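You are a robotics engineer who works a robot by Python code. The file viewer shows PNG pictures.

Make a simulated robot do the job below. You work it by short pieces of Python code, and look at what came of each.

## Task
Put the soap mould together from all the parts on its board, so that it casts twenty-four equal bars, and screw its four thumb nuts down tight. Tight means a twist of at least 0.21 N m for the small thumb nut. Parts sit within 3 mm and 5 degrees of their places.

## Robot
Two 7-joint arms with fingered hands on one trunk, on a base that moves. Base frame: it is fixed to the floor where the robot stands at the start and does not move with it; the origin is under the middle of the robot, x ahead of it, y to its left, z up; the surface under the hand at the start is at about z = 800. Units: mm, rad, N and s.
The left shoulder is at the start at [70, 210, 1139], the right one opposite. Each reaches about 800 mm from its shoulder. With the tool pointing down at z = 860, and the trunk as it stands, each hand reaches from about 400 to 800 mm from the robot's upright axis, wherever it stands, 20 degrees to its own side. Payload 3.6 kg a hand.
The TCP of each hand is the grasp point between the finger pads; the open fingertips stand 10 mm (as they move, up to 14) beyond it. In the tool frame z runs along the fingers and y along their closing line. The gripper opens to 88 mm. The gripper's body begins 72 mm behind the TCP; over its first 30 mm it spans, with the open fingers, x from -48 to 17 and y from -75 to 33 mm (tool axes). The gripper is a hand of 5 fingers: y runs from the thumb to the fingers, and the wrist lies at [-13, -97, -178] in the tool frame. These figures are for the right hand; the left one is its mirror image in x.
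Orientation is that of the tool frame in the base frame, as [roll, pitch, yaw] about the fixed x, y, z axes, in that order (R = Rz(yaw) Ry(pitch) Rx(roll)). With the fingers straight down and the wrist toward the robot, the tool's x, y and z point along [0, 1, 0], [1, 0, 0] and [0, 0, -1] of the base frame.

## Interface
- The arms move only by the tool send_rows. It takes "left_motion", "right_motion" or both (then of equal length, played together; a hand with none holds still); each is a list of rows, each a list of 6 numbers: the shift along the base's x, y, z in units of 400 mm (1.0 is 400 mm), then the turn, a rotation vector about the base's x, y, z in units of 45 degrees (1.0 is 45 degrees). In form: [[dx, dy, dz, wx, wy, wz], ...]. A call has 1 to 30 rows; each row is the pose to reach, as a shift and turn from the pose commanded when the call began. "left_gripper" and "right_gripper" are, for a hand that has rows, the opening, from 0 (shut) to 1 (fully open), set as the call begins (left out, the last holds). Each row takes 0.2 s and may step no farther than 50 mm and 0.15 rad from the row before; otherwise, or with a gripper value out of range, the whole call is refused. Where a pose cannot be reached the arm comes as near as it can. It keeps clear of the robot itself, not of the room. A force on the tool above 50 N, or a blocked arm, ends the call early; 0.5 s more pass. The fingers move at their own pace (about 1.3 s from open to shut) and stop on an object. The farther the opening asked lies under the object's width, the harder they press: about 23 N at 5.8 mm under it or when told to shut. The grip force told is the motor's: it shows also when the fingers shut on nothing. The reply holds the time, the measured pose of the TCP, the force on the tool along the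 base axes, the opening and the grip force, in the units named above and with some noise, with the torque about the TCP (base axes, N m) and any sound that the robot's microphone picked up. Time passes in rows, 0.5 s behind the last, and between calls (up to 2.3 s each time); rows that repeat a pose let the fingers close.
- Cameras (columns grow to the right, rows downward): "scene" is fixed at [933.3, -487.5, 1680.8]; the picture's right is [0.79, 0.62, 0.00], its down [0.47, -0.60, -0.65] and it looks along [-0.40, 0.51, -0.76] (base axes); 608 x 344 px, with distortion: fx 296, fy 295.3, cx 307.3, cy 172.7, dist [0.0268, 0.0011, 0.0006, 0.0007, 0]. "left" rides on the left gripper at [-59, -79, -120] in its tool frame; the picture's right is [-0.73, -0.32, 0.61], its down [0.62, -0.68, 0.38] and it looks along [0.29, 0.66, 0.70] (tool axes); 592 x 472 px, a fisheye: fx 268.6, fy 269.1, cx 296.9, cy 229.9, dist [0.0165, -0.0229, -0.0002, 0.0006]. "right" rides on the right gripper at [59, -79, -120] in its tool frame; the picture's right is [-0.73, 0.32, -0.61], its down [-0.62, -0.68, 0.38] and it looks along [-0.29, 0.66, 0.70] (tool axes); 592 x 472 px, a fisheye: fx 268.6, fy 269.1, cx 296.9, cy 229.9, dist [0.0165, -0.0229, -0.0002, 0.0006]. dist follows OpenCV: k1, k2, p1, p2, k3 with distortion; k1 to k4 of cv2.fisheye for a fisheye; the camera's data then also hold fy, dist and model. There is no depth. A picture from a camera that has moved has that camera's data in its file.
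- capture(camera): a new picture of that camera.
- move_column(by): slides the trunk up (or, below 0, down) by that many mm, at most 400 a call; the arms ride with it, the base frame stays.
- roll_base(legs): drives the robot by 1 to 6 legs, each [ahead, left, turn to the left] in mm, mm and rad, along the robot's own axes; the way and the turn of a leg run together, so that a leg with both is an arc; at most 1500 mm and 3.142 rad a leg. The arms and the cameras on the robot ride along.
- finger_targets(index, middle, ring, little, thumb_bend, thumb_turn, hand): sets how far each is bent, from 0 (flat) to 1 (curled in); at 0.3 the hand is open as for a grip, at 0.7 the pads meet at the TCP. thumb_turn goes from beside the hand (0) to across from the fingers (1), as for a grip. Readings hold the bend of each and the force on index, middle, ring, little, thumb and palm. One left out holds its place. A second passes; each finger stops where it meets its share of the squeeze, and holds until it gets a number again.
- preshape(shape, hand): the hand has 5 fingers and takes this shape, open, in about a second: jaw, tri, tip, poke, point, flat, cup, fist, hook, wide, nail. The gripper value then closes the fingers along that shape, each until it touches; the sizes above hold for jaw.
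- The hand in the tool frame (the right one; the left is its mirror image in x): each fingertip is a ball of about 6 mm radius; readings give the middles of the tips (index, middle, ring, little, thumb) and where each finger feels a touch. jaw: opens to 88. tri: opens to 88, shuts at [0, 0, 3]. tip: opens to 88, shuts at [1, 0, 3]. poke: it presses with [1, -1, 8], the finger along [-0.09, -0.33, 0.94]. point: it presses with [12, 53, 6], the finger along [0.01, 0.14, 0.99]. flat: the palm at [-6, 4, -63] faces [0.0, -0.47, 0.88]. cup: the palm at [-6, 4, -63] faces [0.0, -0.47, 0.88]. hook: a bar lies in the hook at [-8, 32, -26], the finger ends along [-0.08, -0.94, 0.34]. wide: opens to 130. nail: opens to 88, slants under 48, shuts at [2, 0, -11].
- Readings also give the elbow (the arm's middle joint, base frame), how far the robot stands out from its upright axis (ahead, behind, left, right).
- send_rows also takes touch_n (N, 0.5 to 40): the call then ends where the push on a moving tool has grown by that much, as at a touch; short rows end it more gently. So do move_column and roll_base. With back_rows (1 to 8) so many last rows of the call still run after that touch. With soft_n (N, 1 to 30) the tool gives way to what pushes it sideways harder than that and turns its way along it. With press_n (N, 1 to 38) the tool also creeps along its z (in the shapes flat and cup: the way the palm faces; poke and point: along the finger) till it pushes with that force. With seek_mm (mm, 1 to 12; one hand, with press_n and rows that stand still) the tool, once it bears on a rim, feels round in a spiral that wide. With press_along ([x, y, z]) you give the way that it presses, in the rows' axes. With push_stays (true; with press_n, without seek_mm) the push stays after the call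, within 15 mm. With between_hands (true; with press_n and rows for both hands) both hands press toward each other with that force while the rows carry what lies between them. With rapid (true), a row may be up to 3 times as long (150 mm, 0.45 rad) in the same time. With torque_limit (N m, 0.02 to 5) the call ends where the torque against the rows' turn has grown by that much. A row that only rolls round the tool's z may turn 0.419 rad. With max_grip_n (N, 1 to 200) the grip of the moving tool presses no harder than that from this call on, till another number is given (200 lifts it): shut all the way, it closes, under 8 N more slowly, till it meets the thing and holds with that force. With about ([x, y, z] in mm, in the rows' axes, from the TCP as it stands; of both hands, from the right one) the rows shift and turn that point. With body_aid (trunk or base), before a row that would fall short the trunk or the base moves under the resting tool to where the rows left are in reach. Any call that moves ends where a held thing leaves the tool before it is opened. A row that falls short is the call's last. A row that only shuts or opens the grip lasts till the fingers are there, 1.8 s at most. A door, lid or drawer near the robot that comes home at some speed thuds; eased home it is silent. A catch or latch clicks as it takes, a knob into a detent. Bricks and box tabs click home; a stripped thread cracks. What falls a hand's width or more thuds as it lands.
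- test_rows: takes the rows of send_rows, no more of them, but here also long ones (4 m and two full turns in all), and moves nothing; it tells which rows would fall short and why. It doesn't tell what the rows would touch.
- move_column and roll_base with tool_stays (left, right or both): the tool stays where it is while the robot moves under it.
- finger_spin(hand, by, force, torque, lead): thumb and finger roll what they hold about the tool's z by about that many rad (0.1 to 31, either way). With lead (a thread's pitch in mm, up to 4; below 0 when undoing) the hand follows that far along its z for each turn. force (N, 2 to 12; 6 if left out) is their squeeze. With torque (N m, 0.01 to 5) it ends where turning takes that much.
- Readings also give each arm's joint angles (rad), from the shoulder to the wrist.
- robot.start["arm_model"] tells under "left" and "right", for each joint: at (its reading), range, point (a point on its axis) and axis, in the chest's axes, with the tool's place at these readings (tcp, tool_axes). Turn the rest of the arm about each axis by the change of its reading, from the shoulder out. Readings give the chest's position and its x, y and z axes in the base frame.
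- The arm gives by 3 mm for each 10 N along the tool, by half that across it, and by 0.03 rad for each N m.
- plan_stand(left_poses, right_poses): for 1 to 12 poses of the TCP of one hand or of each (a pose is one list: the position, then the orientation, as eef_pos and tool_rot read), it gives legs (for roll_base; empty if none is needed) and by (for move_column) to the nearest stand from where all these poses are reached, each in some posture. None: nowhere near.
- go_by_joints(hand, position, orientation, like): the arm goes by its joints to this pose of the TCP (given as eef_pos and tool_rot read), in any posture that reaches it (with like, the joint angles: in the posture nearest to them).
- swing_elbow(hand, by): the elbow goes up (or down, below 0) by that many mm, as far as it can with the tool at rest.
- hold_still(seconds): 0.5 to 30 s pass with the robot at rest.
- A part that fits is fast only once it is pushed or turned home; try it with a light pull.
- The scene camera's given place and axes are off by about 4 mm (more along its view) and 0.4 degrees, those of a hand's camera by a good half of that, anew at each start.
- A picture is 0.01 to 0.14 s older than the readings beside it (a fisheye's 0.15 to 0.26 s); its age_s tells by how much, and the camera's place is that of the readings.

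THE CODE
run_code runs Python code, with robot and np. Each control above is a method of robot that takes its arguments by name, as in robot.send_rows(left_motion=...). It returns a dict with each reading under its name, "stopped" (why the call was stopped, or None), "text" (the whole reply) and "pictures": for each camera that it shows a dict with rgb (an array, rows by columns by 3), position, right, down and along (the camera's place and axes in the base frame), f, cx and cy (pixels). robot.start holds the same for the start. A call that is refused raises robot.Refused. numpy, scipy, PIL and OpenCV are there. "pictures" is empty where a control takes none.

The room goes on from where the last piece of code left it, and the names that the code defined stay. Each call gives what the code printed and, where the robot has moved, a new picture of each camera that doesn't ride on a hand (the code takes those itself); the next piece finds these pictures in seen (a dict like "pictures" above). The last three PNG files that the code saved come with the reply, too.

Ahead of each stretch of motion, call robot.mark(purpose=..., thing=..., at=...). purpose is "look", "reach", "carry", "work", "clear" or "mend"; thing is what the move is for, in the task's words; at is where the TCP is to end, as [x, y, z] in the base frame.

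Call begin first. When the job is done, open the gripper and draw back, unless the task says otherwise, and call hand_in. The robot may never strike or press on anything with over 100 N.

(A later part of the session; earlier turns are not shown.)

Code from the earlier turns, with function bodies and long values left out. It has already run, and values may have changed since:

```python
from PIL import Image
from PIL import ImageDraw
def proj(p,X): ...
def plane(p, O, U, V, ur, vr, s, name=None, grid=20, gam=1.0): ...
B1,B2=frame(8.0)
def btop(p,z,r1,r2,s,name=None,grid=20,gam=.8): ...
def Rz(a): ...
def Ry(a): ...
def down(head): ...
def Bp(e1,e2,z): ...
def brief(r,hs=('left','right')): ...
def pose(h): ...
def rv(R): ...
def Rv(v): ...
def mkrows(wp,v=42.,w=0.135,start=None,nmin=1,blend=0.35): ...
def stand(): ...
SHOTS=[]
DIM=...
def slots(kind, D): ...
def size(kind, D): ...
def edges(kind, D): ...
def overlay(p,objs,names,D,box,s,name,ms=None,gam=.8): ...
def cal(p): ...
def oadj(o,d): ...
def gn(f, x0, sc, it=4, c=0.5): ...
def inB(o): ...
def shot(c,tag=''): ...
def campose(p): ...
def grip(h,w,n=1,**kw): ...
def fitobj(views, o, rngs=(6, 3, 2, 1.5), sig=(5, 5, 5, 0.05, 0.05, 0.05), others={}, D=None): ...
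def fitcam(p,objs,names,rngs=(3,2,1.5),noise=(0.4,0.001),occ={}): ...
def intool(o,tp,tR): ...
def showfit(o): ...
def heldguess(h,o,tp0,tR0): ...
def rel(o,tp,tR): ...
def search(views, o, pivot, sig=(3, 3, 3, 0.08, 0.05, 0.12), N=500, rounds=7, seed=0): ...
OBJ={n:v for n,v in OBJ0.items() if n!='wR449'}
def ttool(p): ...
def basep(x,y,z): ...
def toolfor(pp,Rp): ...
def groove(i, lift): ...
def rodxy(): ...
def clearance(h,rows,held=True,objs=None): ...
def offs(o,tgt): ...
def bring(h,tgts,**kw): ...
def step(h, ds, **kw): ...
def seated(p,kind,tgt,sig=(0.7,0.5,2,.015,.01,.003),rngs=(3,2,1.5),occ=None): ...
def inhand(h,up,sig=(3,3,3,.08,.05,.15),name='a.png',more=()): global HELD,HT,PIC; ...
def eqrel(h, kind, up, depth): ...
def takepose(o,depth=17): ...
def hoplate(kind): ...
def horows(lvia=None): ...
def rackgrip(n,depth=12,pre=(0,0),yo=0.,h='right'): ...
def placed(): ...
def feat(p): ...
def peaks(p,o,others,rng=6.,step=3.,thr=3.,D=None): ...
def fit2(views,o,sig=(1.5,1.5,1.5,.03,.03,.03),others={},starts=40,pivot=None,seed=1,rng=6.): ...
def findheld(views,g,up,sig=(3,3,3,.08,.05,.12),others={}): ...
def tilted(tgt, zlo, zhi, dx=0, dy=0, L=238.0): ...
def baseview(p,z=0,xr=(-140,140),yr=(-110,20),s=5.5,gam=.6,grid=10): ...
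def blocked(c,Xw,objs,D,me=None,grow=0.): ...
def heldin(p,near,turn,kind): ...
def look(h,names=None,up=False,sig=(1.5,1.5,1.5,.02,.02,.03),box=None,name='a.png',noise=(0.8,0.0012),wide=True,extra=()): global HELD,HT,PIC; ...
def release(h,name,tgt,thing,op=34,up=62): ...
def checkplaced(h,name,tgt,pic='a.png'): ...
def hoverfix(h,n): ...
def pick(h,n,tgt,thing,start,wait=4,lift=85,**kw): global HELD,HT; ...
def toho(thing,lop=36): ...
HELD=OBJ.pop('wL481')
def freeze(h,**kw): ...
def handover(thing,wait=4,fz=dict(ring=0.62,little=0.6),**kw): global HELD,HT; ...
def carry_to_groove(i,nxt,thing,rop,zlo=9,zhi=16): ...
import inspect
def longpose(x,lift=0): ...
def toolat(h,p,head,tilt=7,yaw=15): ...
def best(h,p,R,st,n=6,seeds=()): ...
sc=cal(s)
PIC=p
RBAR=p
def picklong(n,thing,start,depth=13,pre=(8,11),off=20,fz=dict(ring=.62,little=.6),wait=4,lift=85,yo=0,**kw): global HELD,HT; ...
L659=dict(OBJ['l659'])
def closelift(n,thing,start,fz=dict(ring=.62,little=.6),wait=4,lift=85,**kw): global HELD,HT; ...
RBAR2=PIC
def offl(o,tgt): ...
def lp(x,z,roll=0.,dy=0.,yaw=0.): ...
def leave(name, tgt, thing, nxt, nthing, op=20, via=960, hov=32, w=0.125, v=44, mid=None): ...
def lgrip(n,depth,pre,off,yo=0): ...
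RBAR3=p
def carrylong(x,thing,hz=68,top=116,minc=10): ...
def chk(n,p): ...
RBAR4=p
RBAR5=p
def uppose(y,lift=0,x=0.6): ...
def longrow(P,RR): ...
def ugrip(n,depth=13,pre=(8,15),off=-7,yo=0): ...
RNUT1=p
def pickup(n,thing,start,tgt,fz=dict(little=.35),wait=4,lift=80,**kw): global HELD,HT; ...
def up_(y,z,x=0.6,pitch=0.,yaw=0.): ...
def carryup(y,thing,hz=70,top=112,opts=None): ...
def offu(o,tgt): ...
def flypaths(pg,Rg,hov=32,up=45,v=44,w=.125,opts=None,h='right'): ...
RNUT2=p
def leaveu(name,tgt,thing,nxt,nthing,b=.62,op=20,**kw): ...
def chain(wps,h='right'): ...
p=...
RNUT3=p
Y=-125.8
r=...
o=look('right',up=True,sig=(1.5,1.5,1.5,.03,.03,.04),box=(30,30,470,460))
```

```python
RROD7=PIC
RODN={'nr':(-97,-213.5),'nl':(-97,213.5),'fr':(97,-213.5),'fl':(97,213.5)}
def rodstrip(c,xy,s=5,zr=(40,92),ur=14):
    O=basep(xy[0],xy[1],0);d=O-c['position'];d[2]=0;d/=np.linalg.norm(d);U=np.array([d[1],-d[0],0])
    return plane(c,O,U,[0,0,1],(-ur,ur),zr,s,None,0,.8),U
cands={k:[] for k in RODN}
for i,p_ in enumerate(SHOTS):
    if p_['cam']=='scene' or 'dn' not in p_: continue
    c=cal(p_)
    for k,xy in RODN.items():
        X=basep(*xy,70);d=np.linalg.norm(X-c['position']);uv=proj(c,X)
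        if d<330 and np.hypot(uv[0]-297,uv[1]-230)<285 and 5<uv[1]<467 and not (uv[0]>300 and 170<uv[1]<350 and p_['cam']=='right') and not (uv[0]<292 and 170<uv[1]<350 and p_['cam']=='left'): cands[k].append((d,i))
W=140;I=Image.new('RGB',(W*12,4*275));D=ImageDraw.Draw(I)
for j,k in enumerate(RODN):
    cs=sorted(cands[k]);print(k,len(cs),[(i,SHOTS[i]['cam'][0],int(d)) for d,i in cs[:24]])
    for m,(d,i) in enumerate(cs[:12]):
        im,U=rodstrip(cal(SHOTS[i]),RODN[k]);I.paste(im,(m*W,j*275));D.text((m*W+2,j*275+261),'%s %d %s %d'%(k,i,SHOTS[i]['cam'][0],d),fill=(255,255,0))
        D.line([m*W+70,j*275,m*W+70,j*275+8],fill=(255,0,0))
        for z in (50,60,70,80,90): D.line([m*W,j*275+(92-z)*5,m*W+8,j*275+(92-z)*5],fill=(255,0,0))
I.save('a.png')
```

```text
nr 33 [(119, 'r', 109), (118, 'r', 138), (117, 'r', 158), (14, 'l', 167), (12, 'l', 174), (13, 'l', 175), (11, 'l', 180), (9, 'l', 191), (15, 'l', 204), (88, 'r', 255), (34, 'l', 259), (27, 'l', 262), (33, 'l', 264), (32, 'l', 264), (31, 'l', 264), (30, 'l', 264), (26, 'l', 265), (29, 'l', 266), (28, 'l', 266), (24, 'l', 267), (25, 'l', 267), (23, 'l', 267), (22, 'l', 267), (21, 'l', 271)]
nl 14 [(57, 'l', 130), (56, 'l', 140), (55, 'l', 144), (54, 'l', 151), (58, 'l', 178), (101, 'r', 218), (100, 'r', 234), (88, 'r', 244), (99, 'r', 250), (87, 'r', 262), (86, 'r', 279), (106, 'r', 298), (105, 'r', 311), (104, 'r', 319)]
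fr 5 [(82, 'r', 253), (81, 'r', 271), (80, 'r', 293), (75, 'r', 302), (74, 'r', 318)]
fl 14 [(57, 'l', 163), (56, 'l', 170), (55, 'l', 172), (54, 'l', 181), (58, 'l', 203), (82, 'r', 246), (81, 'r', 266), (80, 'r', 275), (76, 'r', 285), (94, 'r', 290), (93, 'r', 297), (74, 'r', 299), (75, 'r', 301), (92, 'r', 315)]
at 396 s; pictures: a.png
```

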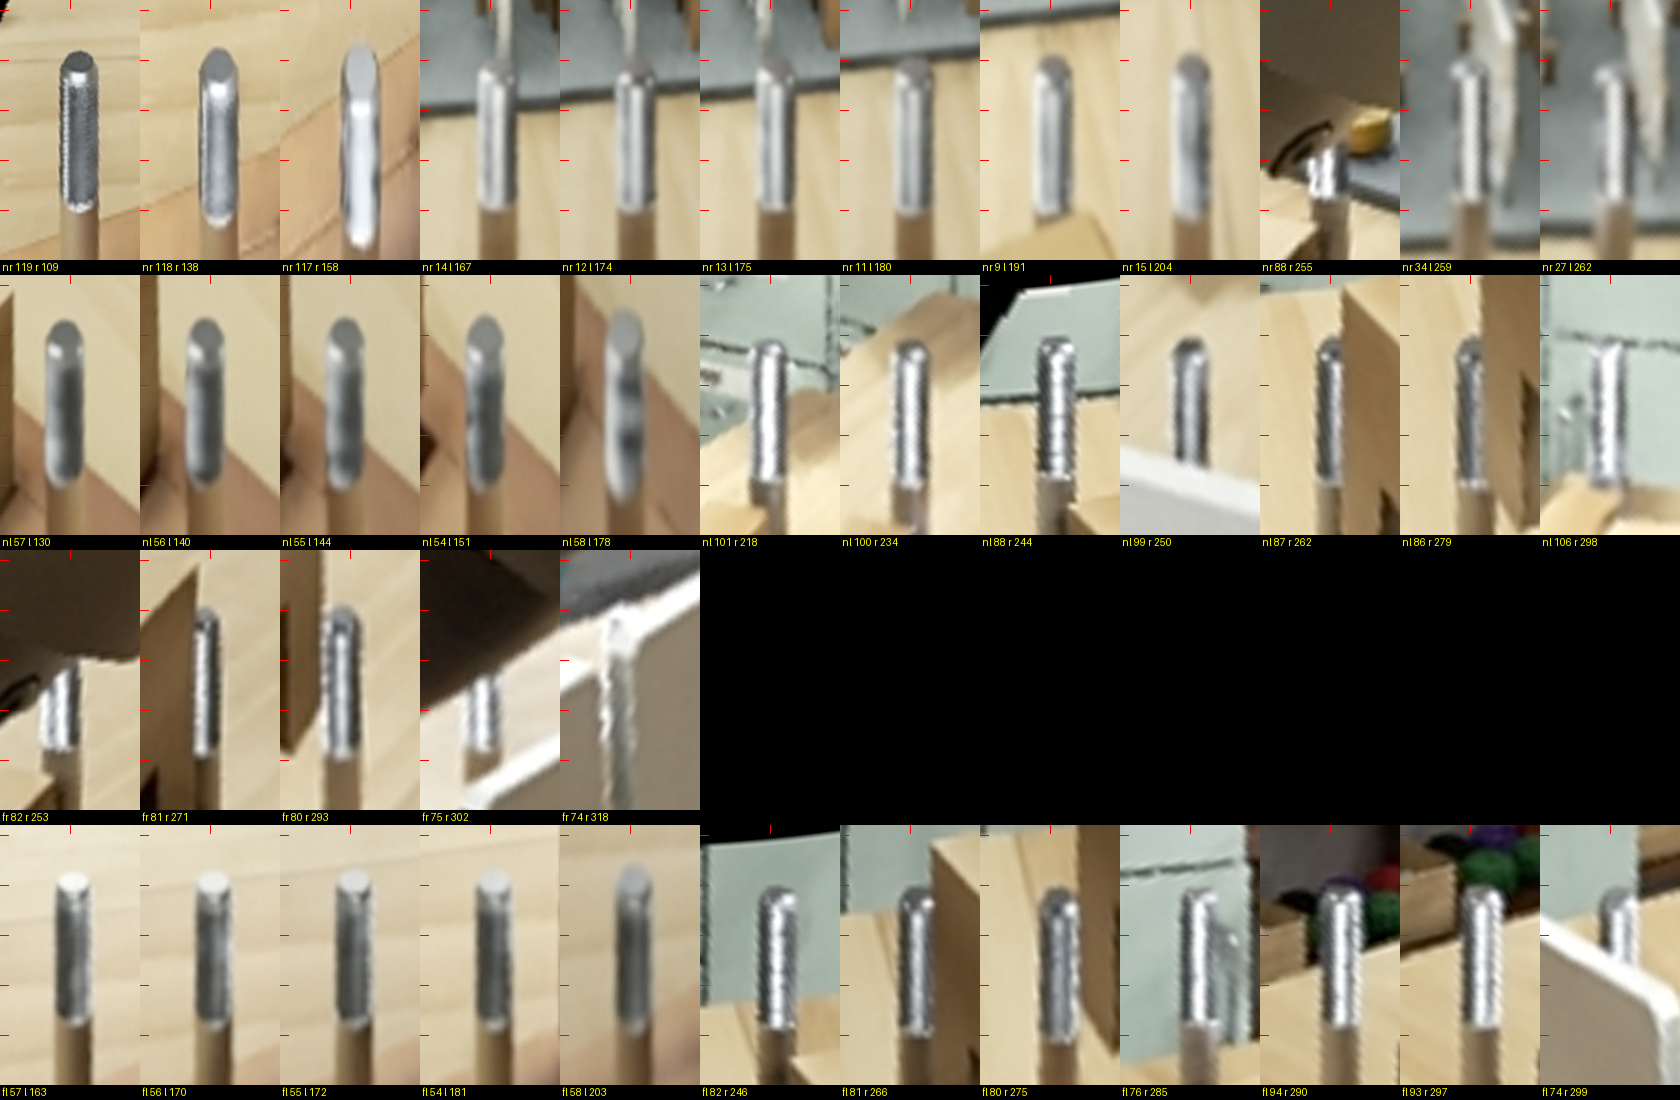

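```python
obs={'nr':{119:1.8,118:1.6,117:2.1,14:1.4,12:1.2,9:.5,34:-.2,27:.4,88:-.4},'nl':{57:-1.2,56:-1,55:-1,54:-1,58:-1.2,101:-.3,100:0,88:1.2,99:0,106:-.6},'fr':{82:-1.8,80:-1.6,75:-1.2,74:-2.2},'fl':{57:.6,56:.6,55:1,54:.6,58:.8,82:1.4,80:1.8,76:1.8,94:2.2,93:2.6,74:2.}}
Rb=OBJ['base']['R'];ROD={}
for k,ob in obs.items():
    A=[];b=[]
    for i,u in ob.items():
        im,U=rodstrip(cal(SHOTS[i]),RODN[k]);A.append((Rb.T@U)[:2]);b.append(u)
    A=np.array(A);b=np.array(b);x=np.linalg.lstsq(np.vstack([A,.1*np.eye(2)]),np.r_[b,0,0],rcond=None)[0]
    ROD[k]=np.array(RODN[k])+x;print(k,ROD[k],'res',(A@x-b).round(1),np.linalg.svd(A)[1])
ims=[btop(cal(P),819.5,(690,760),(-400,100),2.8,None,10,.75) for P in (RBAR,RBAR3,RBAR4,RBAR5)]
I=Image.new('RGB',(ims[0].width,sum(i.height for i in ims)))
for k,i in enumerate(ims):I.paste(i,(0,k*i.height))
I.save('a.png')
```

```text
nr [ -97.07 -211.61] res [-0.   0.2 -0.4 -0.7 -0.4  0.3  0.8  0.2 -0.3] [2.37 1.84]
nl [-96.79 212.25] res [ 0.1 -0.1 -0.1 -0.1  0.1  0.1 -0.2 -0.5 -0.2  0.5] [2.66 1.72]
fr [  98.56 -212.77] res [ 0.1 -0.1 -0.5  0.5] [1.98 0.28]
fl [ 98.38 212.04] res [ 0.2  0.2 -0.2  0.2 -0.   0.5  0.1  0.2 -0.2 -0.6 -0. ] [2.65 2.  ]
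at 396 s; pictures: a.png
```

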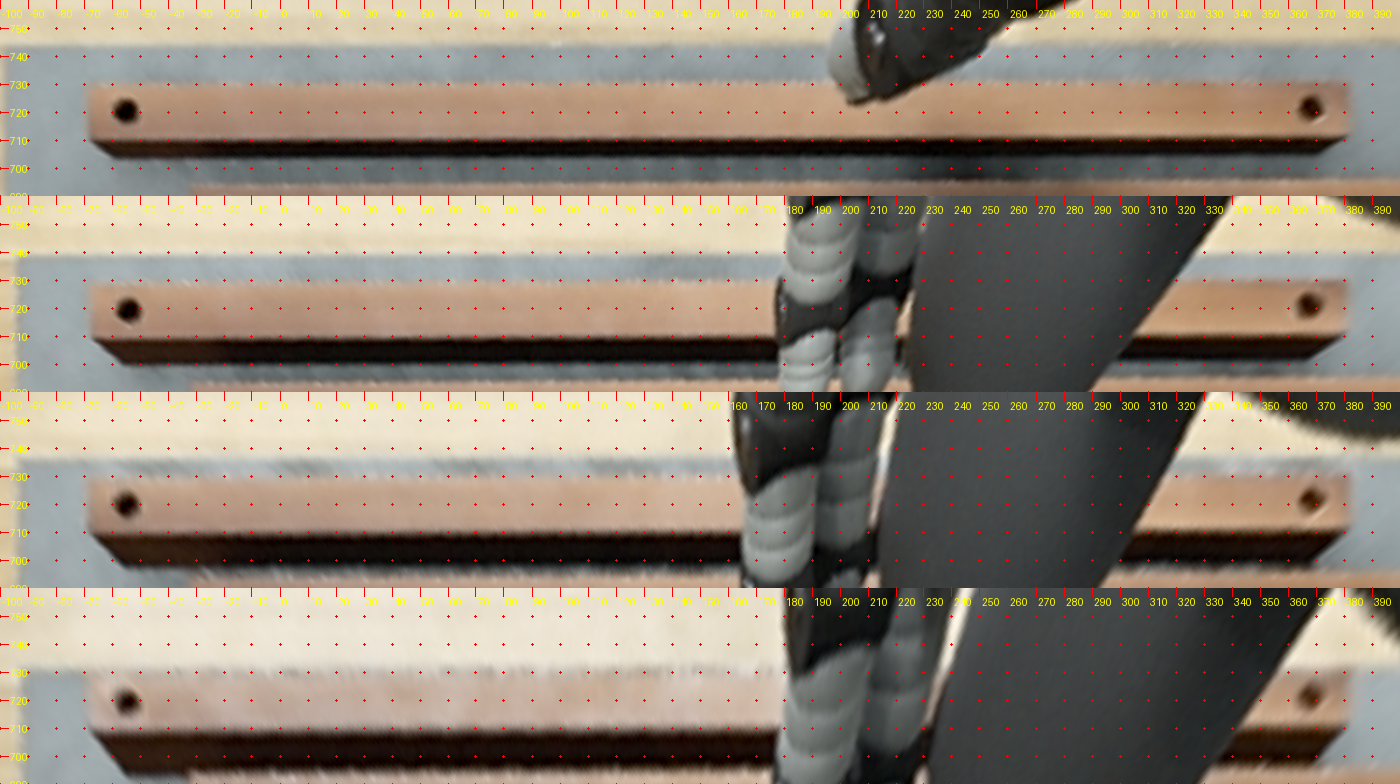

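```python
ims=[btop(cal(P),819.5,(660,740),(-440,100),2.6,None,10,.75) for P in (RBAR2,RBAR3,RBAR4,RBAR5)]
I=Image.new('RGB',(ims[0].width,sum(i.height for i in ims)))
for k,i in enumerate(ims):I.paste(i,(0,k*i.height))
I.save('a.png')
ims=[btop(cal(P),821.5,(540,680),(40,120),4,None,10,.75) for P in (RNUT1,RNUT3,RBAR3,RBAR4,RBAR)]
ims2=[btop(cal(P),821.5,(520,660),(-430,-350),4,None,10,.75) for P in (RBAR5,RBAR4,RNUT1,RNUT2,sc)]
I=Image.new('RGB',(sum(i.width for i in ims),ims[0].height*2))
for k,i in enumerate(ims):I.paste(i,(k*i.width,0))
for k,i in enumerate(ims2):I.paste(i,(k*i.width,i.height))
I.save('b.png')
```

```text
at 396 s; pictures: a.png, b.png
```

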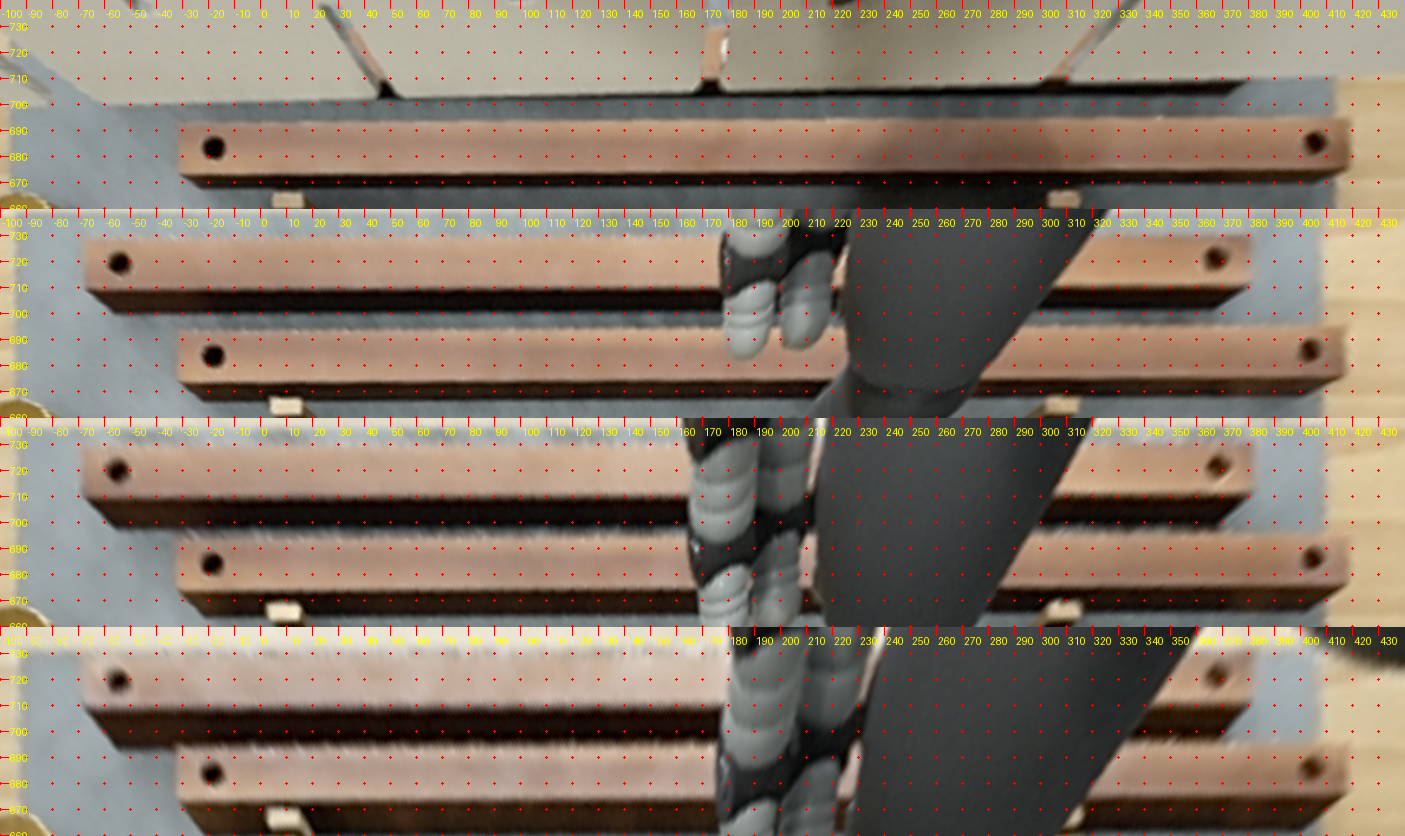

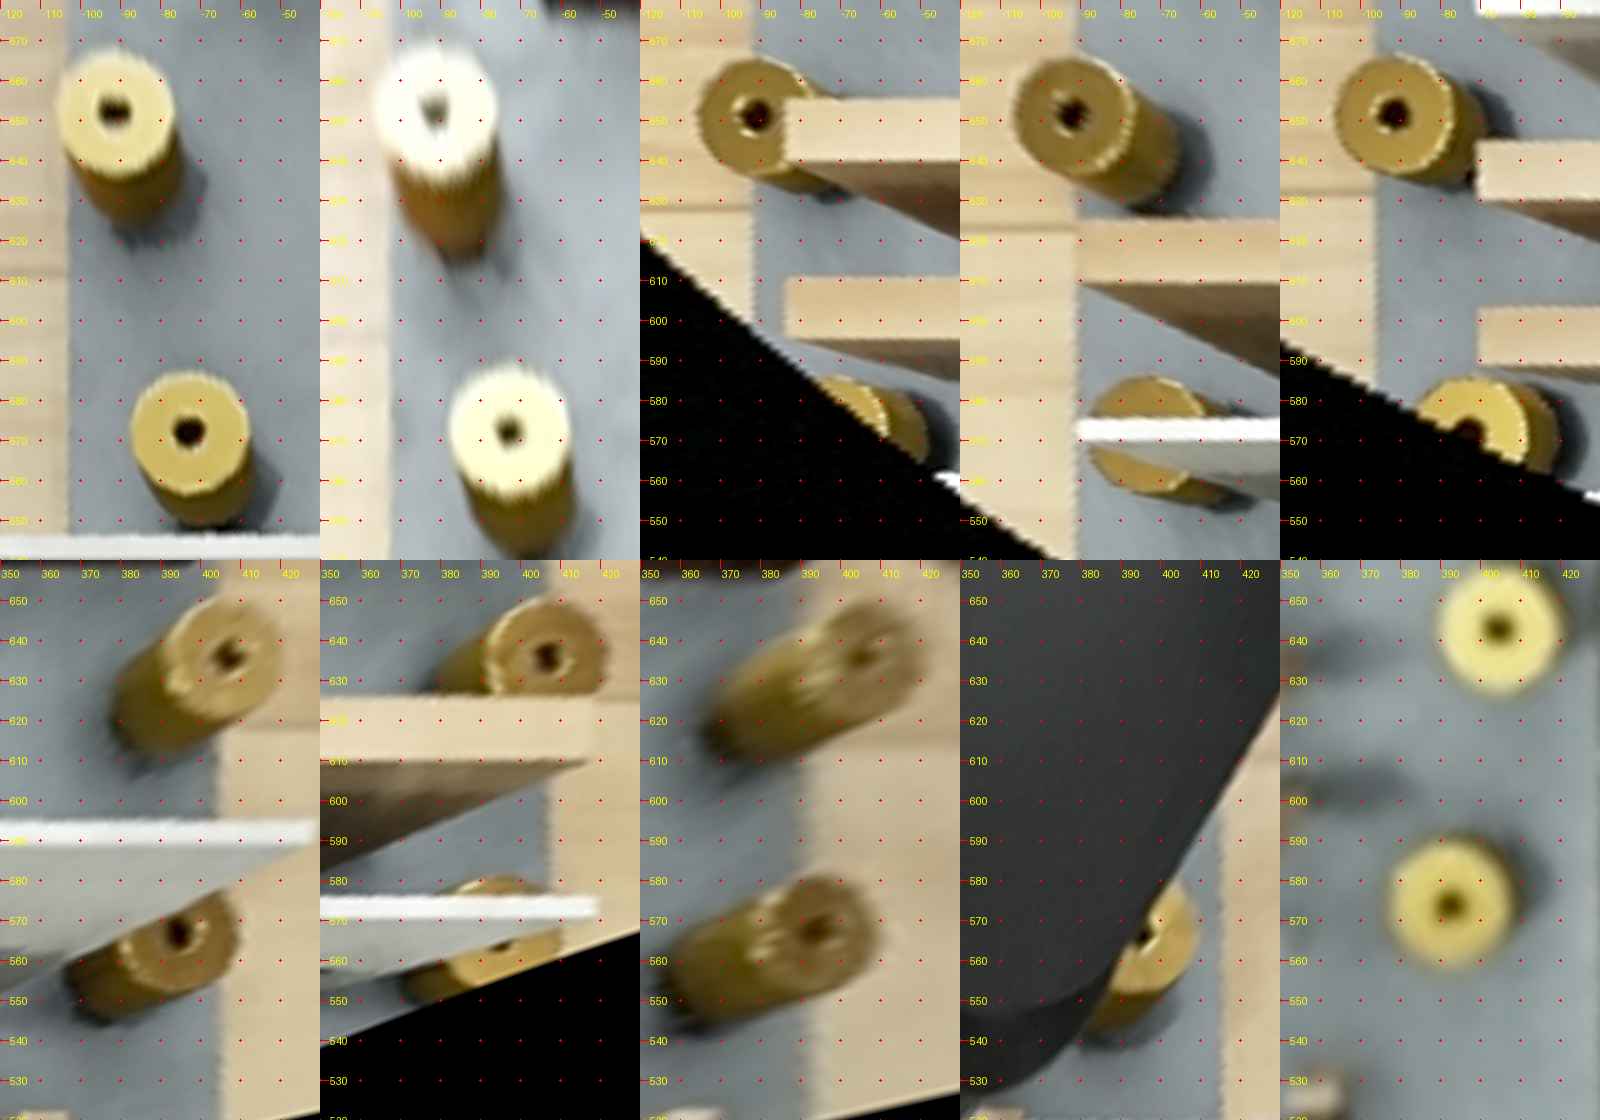

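```python
import dis
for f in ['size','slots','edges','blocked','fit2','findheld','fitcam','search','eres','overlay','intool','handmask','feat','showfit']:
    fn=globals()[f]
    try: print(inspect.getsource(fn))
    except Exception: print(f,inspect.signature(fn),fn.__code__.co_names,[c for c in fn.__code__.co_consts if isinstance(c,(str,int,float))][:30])
print(size('lwl',DIM),slots('lwl',DIM))
e=edges('lwl',DIM);print(type(e),len(e));print(e[0] if isinstance(e,list) else [np.shape(x) for x in e])
```

```text
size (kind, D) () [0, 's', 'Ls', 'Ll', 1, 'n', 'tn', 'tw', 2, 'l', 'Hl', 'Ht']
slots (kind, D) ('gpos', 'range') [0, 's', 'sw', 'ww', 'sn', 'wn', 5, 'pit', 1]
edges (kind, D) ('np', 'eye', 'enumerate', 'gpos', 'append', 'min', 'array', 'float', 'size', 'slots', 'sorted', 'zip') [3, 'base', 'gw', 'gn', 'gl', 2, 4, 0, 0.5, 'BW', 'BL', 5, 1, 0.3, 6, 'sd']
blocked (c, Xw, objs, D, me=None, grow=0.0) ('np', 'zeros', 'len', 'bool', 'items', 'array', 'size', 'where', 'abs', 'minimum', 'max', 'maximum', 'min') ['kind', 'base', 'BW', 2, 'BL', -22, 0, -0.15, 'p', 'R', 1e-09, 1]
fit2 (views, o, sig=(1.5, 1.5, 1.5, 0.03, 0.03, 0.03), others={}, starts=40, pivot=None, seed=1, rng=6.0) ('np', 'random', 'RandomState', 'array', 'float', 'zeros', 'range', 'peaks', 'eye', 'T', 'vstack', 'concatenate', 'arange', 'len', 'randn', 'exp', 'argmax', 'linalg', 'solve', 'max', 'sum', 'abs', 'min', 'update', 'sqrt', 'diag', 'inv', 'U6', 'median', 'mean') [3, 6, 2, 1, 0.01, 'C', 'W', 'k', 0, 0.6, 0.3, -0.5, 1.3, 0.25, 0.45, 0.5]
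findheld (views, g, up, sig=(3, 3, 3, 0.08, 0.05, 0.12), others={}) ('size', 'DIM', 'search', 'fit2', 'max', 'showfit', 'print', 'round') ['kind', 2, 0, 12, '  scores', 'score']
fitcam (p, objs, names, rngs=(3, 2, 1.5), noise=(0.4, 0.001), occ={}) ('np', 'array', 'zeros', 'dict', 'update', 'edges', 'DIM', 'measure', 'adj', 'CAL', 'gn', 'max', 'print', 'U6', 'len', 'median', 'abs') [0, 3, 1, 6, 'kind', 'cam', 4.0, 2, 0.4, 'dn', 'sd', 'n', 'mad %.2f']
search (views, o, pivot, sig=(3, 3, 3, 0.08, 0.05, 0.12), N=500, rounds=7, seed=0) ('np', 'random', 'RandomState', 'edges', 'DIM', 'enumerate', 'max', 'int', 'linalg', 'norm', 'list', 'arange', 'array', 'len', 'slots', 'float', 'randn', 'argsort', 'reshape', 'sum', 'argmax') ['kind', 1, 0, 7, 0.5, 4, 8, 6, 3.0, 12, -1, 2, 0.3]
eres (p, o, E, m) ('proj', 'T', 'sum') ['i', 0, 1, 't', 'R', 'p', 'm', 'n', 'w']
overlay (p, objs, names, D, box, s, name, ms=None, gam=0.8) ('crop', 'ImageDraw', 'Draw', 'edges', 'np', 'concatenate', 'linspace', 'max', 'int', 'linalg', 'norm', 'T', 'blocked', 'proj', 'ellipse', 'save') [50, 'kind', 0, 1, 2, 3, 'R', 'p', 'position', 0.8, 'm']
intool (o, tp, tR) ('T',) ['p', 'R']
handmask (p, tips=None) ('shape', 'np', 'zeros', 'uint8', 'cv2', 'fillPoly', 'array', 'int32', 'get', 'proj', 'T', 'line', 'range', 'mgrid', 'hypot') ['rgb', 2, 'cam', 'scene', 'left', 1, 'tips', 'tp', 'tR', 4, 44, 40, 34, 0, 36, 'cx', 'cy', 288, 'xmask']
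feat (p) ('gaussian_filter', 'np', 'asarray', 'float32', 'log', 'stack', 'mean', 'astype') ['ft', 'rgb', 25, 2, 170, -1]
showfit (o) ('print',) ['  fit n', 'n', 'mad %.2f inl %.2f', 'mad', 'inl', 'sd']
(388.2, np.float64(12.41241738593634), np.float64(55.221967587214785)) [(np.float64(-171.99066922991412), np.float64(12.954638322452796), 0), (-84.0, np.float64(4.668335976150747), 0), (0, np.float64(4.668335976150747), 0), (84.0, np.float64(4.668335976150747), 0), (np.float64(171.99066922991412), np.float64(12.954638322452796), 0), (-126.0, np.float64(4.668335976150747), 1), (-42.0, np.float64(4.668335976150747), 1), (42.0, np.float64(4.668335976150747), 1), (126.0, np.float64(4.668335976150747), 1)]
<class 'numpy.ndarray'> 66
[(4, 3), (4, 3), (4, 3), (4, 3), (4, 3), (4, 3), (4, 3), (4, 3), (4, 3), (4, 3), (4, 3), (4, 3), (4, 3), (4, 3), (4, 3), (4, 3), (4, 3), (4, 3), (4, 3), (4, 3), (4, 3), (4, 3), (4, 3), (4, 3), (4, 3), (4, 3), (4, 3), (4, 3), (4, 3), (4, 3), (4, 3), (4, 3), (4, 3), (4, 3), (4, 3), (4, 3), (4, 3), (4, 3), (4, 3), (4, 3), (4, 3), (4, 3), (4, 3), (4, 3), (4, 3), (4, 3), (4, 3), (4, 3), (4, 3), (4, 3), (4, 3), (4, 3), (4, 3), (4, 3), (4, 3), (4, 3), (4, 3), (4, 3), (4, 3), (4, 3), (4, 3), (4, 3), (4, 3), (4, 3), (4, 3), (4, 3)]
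at 396 s; pictures: none, as the robot has not moved
```

```python
if '_size0' not in globals(): _size0=size;_slots0=slots
BAR=[450.,20.,12.]
def size(kind,D): return tuple(BAR) if kind=='bar' else _size0(kind,D)
def slots(kind,D): return [] if kind=='bar' else _slots0(kind,D)
print(edges('bar',DIM).shape,edges('bar',DIM)[:3].round(1).tolist())
Rr=OBJ.get('x',None) or L659['R']
for n,e1,e2 in (('barF',720.7,-156.5),('barN',684.8,-193.)):
    OBJ[n]=dict(kind='bar',p=Bp(e1,e2,807.6),R=Rz(.25)@L659['R'],sig=np.array([1,1,1,.01,.01,.01]),rack=True)
VB=[cal(P) for P in (RBAR3,RBAR4,RBAR5)]
for dims in ([450,20,12],[448,20,12],[452,20,12],[450,21,12],[450,20.5,12],[450,20,13],[450,20,11]):
    BAR[:]=dims;o=fit2(VB,OBJ['barN'],(1,1,.7,.003,.002,.004),{'b':OBJ['barF']});print(dims,o['score'],o['mad'],o['p']@B1,o['p']@B2,o['p'][2])
BAR[:]=[450,20,12]
```

```text
(12, 4, 3) [[[-223.0, -10.0, 0.0], [223.0, -10.0, 0.0], [-0.0, -0.0, -1.0], [-0.0, -1.0, -0.0]], [[-223.0, 10.0, 0.0], [223.0, 10.0, 0.0], [-0.0, -0.0, -1.0], [0.0, 1.0, 0.0]], [[-225.0, -8.0, 0.0], [-225.0, 8.0, 0.0], [-0.0, -0.0, -1.0], [-1.0, -0.0, -0.0]]]
[450, 20, 12] 0.8077953384331367 0.22238730541055918 684.8667429230967 -193.07449207824973 807.6036260417973
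[448, 20, 12] 0.7961759201170672 0.24261132623778014 684.4392178367033 -192.46279164931897 808.039911338547
[452, 20, 12] 0.7892642422386908 0.23375142446306088 685.2866428492265 -193.66834714084135 807.1627585009255
[450, 21, 12] 0.6980116448161872 0.3002186678882648 685.4555385950699 -192.7124637954798 807.3240364577349
[450, 20.5, 12] 0.7575357826106905 0.24556550401286276 685.1171087347366 -192.92730793567085 807.4599446424272
[450, 20, 13] 0.6263421106990761 0.2782545835276886 684.8821343693231 -193.103818902928 806.5730221586662
[450, 20, 11] 0.8642888946894445 0.12305522256897909 684.5718573109796 -193.10140938434301 808.54346429973
at 396 s; pictures: none, as the robot has not moved
```

```python
for dims in ([450,20,10],[450,20,10.5],[450,20,11.5],[450,19.5,11],[449,20,11]):
    BAR[:]=dims;o=fit2(VB,OBJ['barN'],(1,1,1,.003,.002,.004),{'b':OBJ['barF']});print(dims,o['score'],o['mad'],o['p']@B1,o['p']@B2,o['p'][2])
BAR[:]=[450,20,11]
for n,m in (('barN','barF'),('barF','barN')):
    o=fit2(VB+([cal(RBAR)] if n=='barF' else []),OBJ[n],(1,1,1,.003,.002,.004),{m:OBJ[m]});showfit(o);OBJ[n].update(p=o['p'],R=o['R']);print(n,o['p'],np.degrees(np.arctan2(o['R'][1,1],o['R'][0,1])))
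def bgrip(n,pre=(2,12),z=6.5,off=0,yo=0):
    o=OBJ[n];T=Rv(np.radians([pre[0],0,pre[1]]));Rt=down(8.35)@T.T
    c=o['p']+o['R']@[off,yo,0];c[2]=807.9+z
    return c-Rt@[0,0,3],Rt
def barpose(x,lift=0): return basep(x,0,55.3+lift),OBJ['base']['R']@Rz(-90)
p,R=pose('right');pg,Rg=bgrip('barF');print(pg,stand())
for st in [stand(),stand()[:3]+(1140,),stand()[:3]+(1100,)]:
    print(st[3],[ '%.0f %.2f'%best('right',P,RR,st,5)[:2] for P,RR in [bgrip('barF'),bgrip('barN'),toolat('right',basep(98,0,64),22.2,2,12),toolat('right',basep(98,0,130),22.2,2,12),toolat('right',basep(-97,0,64),22.2,2,12),toolat('right',basep(-97,0,130),22.2,2,12)]])
pP,RP=toolat('right',basep(98,0,64),22.2,2,12)
print(chain([(p+[0,0,60],R),((p+pg)/2+[0,0,100],Rv(rv(Rg@R.T)*.5)@R),(pg+[0,0,70],Rg),(pg,Rg),(pg+[0,0,80],Rg),(pP+[0,0,70],RP),(pP,RP)]))
```

```text
[450, 20, 10] 0.6843750132807389 0.2856343645684756 684.2724437938882 -193.28344139427108 809.6400116195051
[450, 20, 10.5] 0.7906216192249429 0.22052328831011814 684.3986013372216 -193.17770504845 809.0706351266474
[450, 20, 11.5] 0.871695110761846 0.10800504728195581 684.7164150200166 -193.07530804147515 808.0807789818324
[450, 19.5, 11] 0.812277493171995 0.18112730742863598 684.3864047614186 -193.1670491815303 808.6346364513103
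[449, 20, 11] 0.8653513773579061 0.11839006068175015 684.3673417940709 -192.801442025849 808.764791435152
  fit n 957 mad 0.12 inl 0.94 sd [0.28 0.11 0.11 0.15 0.05 0.05]
barN [704.78 -95.94 808.55] 8.315118031253931
  fit n 1208 mad 0.27 inl 0.84 sd [0.28 0.11 0.12 0.15 0.05 0.05]
barF [735.6  -54.64 808.02] 8.187470081942044
[735.5  -54.66 817.4 ] (-33.8, 320.4, np.float64(32.793751755377244), 1213.9)
1213.9 ['27 0.30', '24 0.30', '0 0.63', '0 0.51', '0 0.25', '0 0.24']
1140 ['0 0.36', '0 0.47', '0 0.47', '0 0.40', '0 0.24', '0 0.27']
1100 ['0 0.55', '0 0.44', '0 0.43', '0 0.37', '0 0.26', '0 0.28']
right hand would fall short: row 4, 5 (row 4: the arm is stretched; short by 47.0 mm and 0.0 rad; another posture of the arm reaches the last pose; with body_aid the robot looks for a place from which the rows are in reach)
at 396 s; pictures: scene
```

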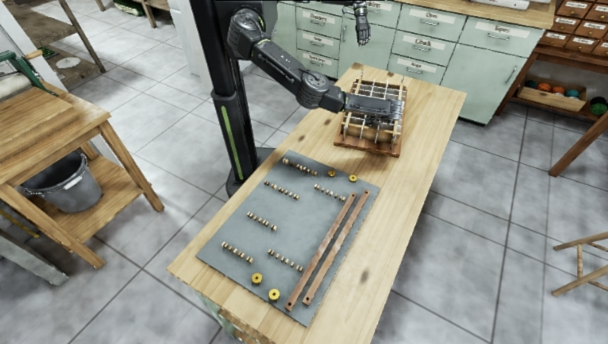

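```python
BAR[:]=[450,20,11.5]
for n in ('barN','barF'): OBJ[n]['p'][2]=808.0
def bgrip(n,pre=(0,13),z=6.5,off=0,yo=0,pitch=4):
    o=OBJ[n];T=Rv(np.radians([pre[0],0,pre[1]]));Rt=down(8.3)@Ry(pitch)@T.T
    c=o['p']+o['R']@[off,yo,0];c[2]=807.9+z
    return c-Rt@[0,0,3],Rt
NX=bgrip('barF',yo=2.8,off=-3);pg,Rg=NX;print(pg,(Rg@np.array([[5,19,3.5],[-9,19,3],[-23,19,0],[0,-20,2.5]]).T).T+pg)
p,R=pose('right');q,Q=pose('left');H0=pg+[0,0,135]
rows=mkrows({'right':[(p+[0,0,60],R),(p+(H0-p)*.3+[0,0,70],Rv(rv(Rg@R.T)*.3)@R),(H0,Rg)],'left':[(q+[0,0,100],Q)]},v=44,w=.125,blend=.25)
rows['right_motion']=[[0,0,10/400,0,0,0]]+rows['right_motion'];rows['left_motion']=[[0]*6]+rows['left_motion']
t=robot.test_rows(**rows)['text'];print(len(rows['right_motion']),t.split('\n')[0][:200]);print([np.round(np.array(x[:3])*400).tolist() for x in rows['right_motion'][:6]])
if 'every row is in reach' in t:
    OBJ['Um126']=dict(kind=HELD['kind'],p=basep(0,-125.6,0),R=OBJ['base']['R'].copy(),sig=np.array([1,.7,1.5,.03,.003,.003]))
    robot.mark(purpose='clear',thing='upper cross divider',at=list(p+[0,0,60]))
    r=freeze('right',index=.62,middle=.62,ring=.62,thumb_bend=.62)
    if max(r['right_finger forces'])<2:
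        robot.mark(purpose='reach',thing='clamp bar',at=list(pg))
        r=robot.send_rows(**rows,right_gripper=27/88);brief(r);print(stand())
        RB0=shot('right')
        dz=pg[2]+35-r['right_eef_pos'][2];print(dz)
        r=robot.move_column(by=float(dz));brief(r);print(stand(),r['right_fingertips'],r['right_joint angles'])
        p=hoverfix('right','barF');print(ttool(p)[0]-pg)
        overlay(cal(p),OBJ,['barF','barN'],DIM,(20,20,500,470),3,'a.png')
```

```text
[737.97 -51.48 817.39] [[753.83 -39.7  814.54]
 [758.91 -52.74 814.09]
 [764.02 -65.96 816.13]
 [719.31 -58.56 814.58]]
20 every row is in reach
[[0.0, 0.0, 10.0], [0.0, 0.0, 15.0], [1.0, -4.0, 58.0], [13.0, -34.0, 68.0], [25.0, -65.0, 76.0], [37.0, -95.0, 83.0]]
t 396.9 stopped: None
  right [544.3 442.3 864.2] [ 2.98   0.026 -2.31 ] F [0.0, -0.1, -1.0] T [0.05, -0.02, 0.02] w 15.6 grip 0.1 [0.0, 0.1, 0.1, 0.0, 0.0, 0.1]
  tips [[3.7, 14.4, 2.7], [-10.3, 14.1, 3.3], [-23.0, 14.3, 1.2], [-41.0, 57.4, -23.8], [-3.3, -15.4, 2.2]] [0.62, 0.62, 0.62, 0.11, 0.61, 1.0]
t 402.2 stopped: None
  left [ 216.5  865.3 1048.3] [ 2.992 -0.04   0.794] F [0.1, 0.0, -0.5] T [0.01, 0.01, 0.0] w 34.9 grip 0.1 [0.0, 0.0, 0.0, 0.0, 0.0, 0.1]
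  right [737.3 -52.6 951.1] [ 3.126 -0.07   1.943] F [0.2, -0.5, -0.4] T [0.0, 0.02, 0.01] w 27.1 grip 0.2 [0.0, 0.0, 0.0, 0.0, 0.0, 0.0]
  | left joints allow a turn about the tool's z of: [0.175, -1.92]
  | right joints allow a turn about the tool's z of: [1.745, 0.0]
(-32.6, 319.9, np.float64(32.793751755377244), 1213.4)
-98.70730784922057
t 404.0 stopped: None
  left [217.2 863.6 950.5] [ 2.992 -0.04   0.794] F [-1.0, 0.4, -0.6] T [0.01, 0.01, -0.03] w 34.9 grip 0.0 [0.1, 0.0, 0.0, 0.0, 0.0, 0.0]
  right [735.1 -50.7 853.2] [ 3.126 -0.07   1.943] F [-0.3, 1.0, 0.0] T [0.01, 0.02, 0.01] w 27.1 grip 0.1 [0.0, 0.0, 0.0, 0.0, 0.0, 0.0]
(-32.6, 319.7, np.float64(32.793751755377244), 1115.5) [[5.5, 19.2, 3.1], [-9.4, 19.6, 3.1], [-23.7, 19.9, 1.4], [-35.7, 21.3, -10.0], [-0.7, -19.8, 3.4]] [1.244, 1.286, -1.517, 0.445, 2.321, -0.935, -0.873]
cam [ 2.64  0.42 -1.96  0.03  0.11 -0.01] sd [0.47 0.43 0.21 0.07 0.07 0.03] n 574 mad 0.13
[-2.41 -0.44 37.05]
at 404 s; pictures: scene, a.png
```

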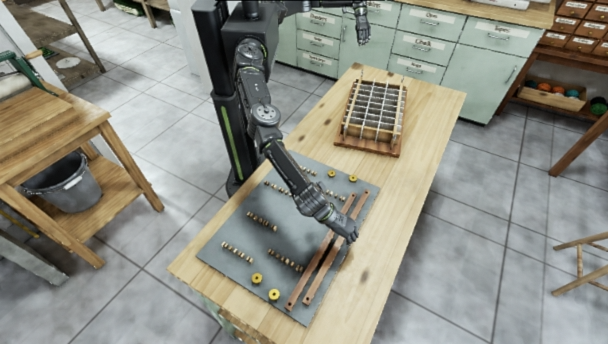

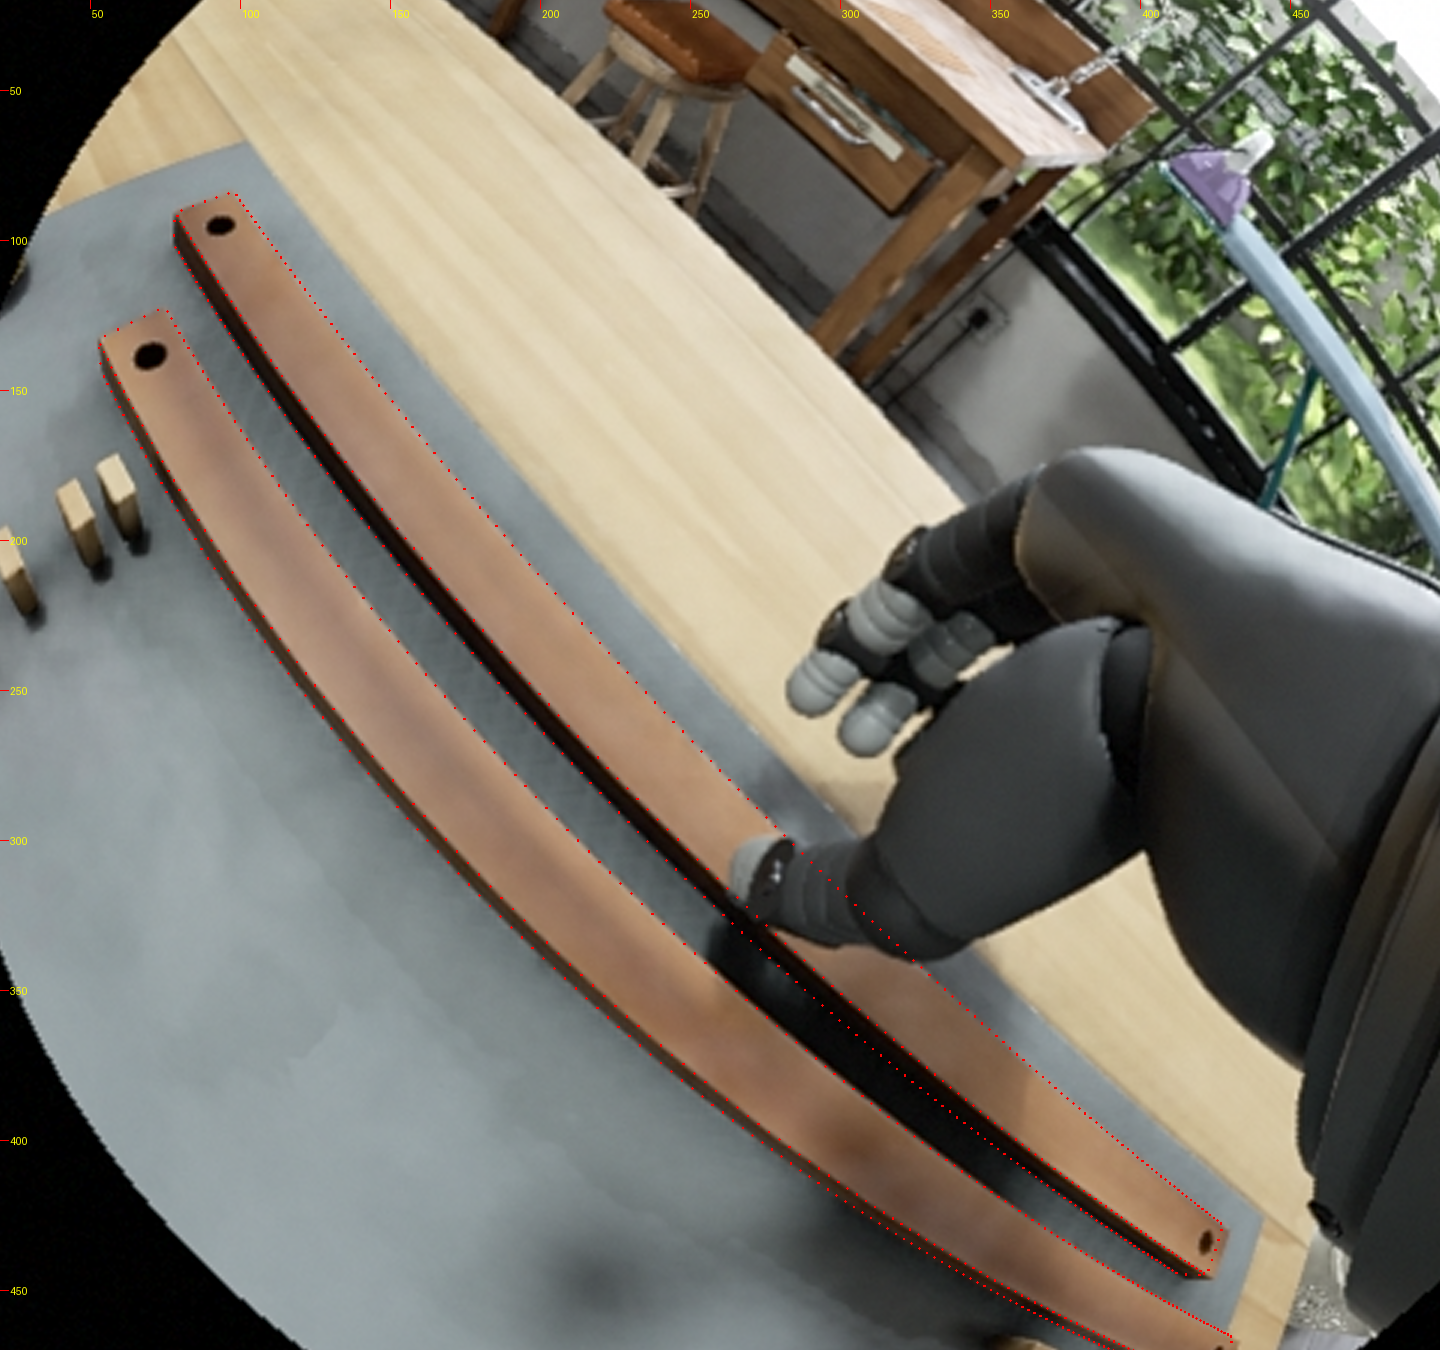

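```python
p=shot('right');c=cal(p);tp,tR=ttool(p)
o=findheld([c],OBJ['barF'],True,sig=(4,4,4,.01,.01,.01),others={'n':OBJ['barN']})
print(o['p']-OBJ['barF']['p'],np.degrees(rv(o['R']@OBJ['barF']['R'].T)),tp,pose('right')[0])
print(proj(c,o['p']+o['R']@[-212,0,11.5]),proj(c,o['p']+o['R']@[212,0,11.5]))
overlay(c,{'o':o},['o'],DIM,(20,20,500,470),3,'a.png')
```

```text
fit n 423 mad 0.09 inl 0.90 sd [1.1  0.14 0.22 0.39 0.2  0.1 ]
  scores [np.float64(0.8), np.float64(0.8)]
[-1.25  1.74 -0.88] [-0.26 -0.12 -0.13] [735.41 -49.83 851.59] [735.1 -50.7 853.2]
[93.   94.57] [422.03 434.36]
at 404 s; pictures: a.png
```

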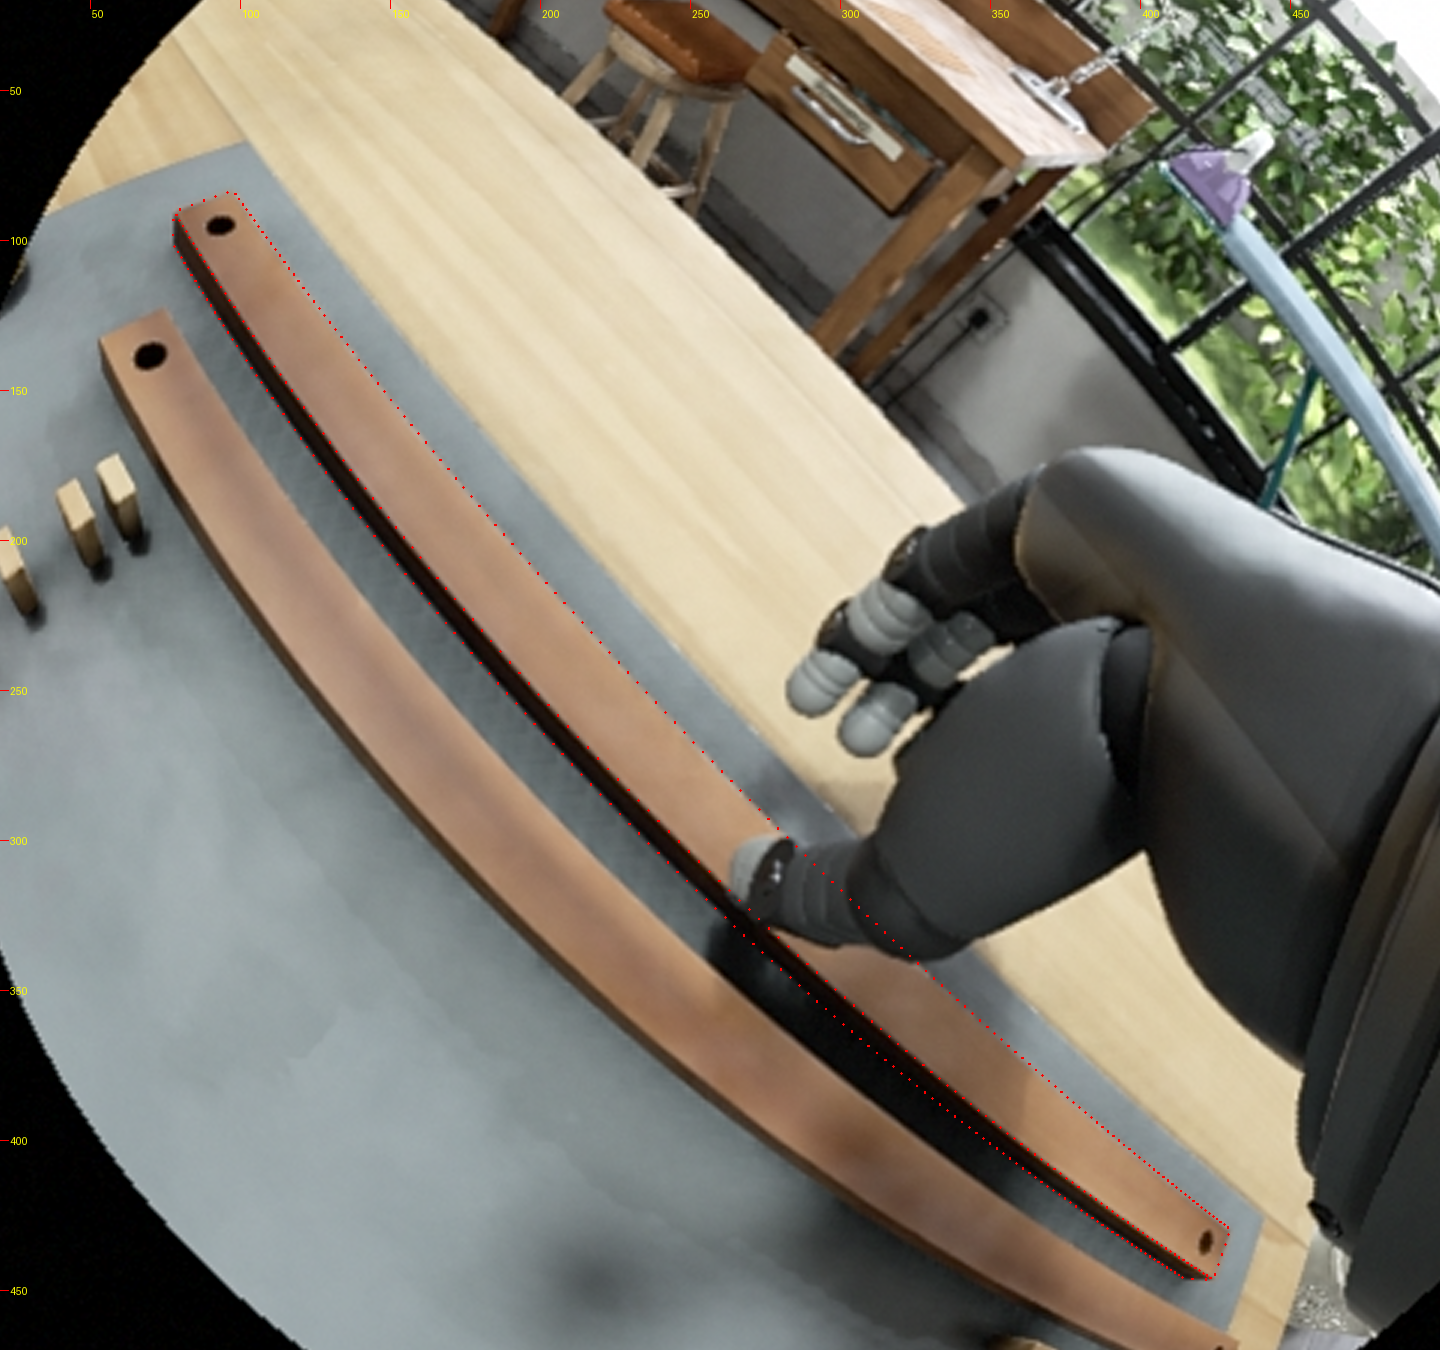

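```python
st0=(tp-(o['p']-OBJ['barF']['p']),tR)
rows=mkrows({'right':[(pg+[0,0,14],Rg),(pg,Rg)]},v=9,start={'right':st0});t=robot.test_rows(**rows)['text'];print(t[:200])
if 'every row is in reach' in t:
    r=robot.send_rows(**rows,touch_n=3);brief(r,['right']);print(r['right_fingertips'],r['right_touch'],r['right_joint angles'])
    p=shot('right');c=cal(p);tp,tR=ttool(p)
    o=findheld([c],OBJ['barF'],True,sig=(3,3,3,.01,.01,.01),others={'n':OBJ['barN']})
    print('tips in bar',[(o['R'].T@(tp+tR@np.array(t_)-o['p'])).round(1).tolist() for t_ in r['right_fingertips']])
    overlay(c,{'o':o},['o'],DIM,(20,20,500,470),3,'a.png')
```

```text
right hand would fall short: row 6 (row 6: the arm is stretched; short by 3.0 mm and 0.0 rad; the last pose is in reach with the trunk moved by -50.0 mm; with body_aid the robot looks for a place from
at 404 s; pictures: scene
```

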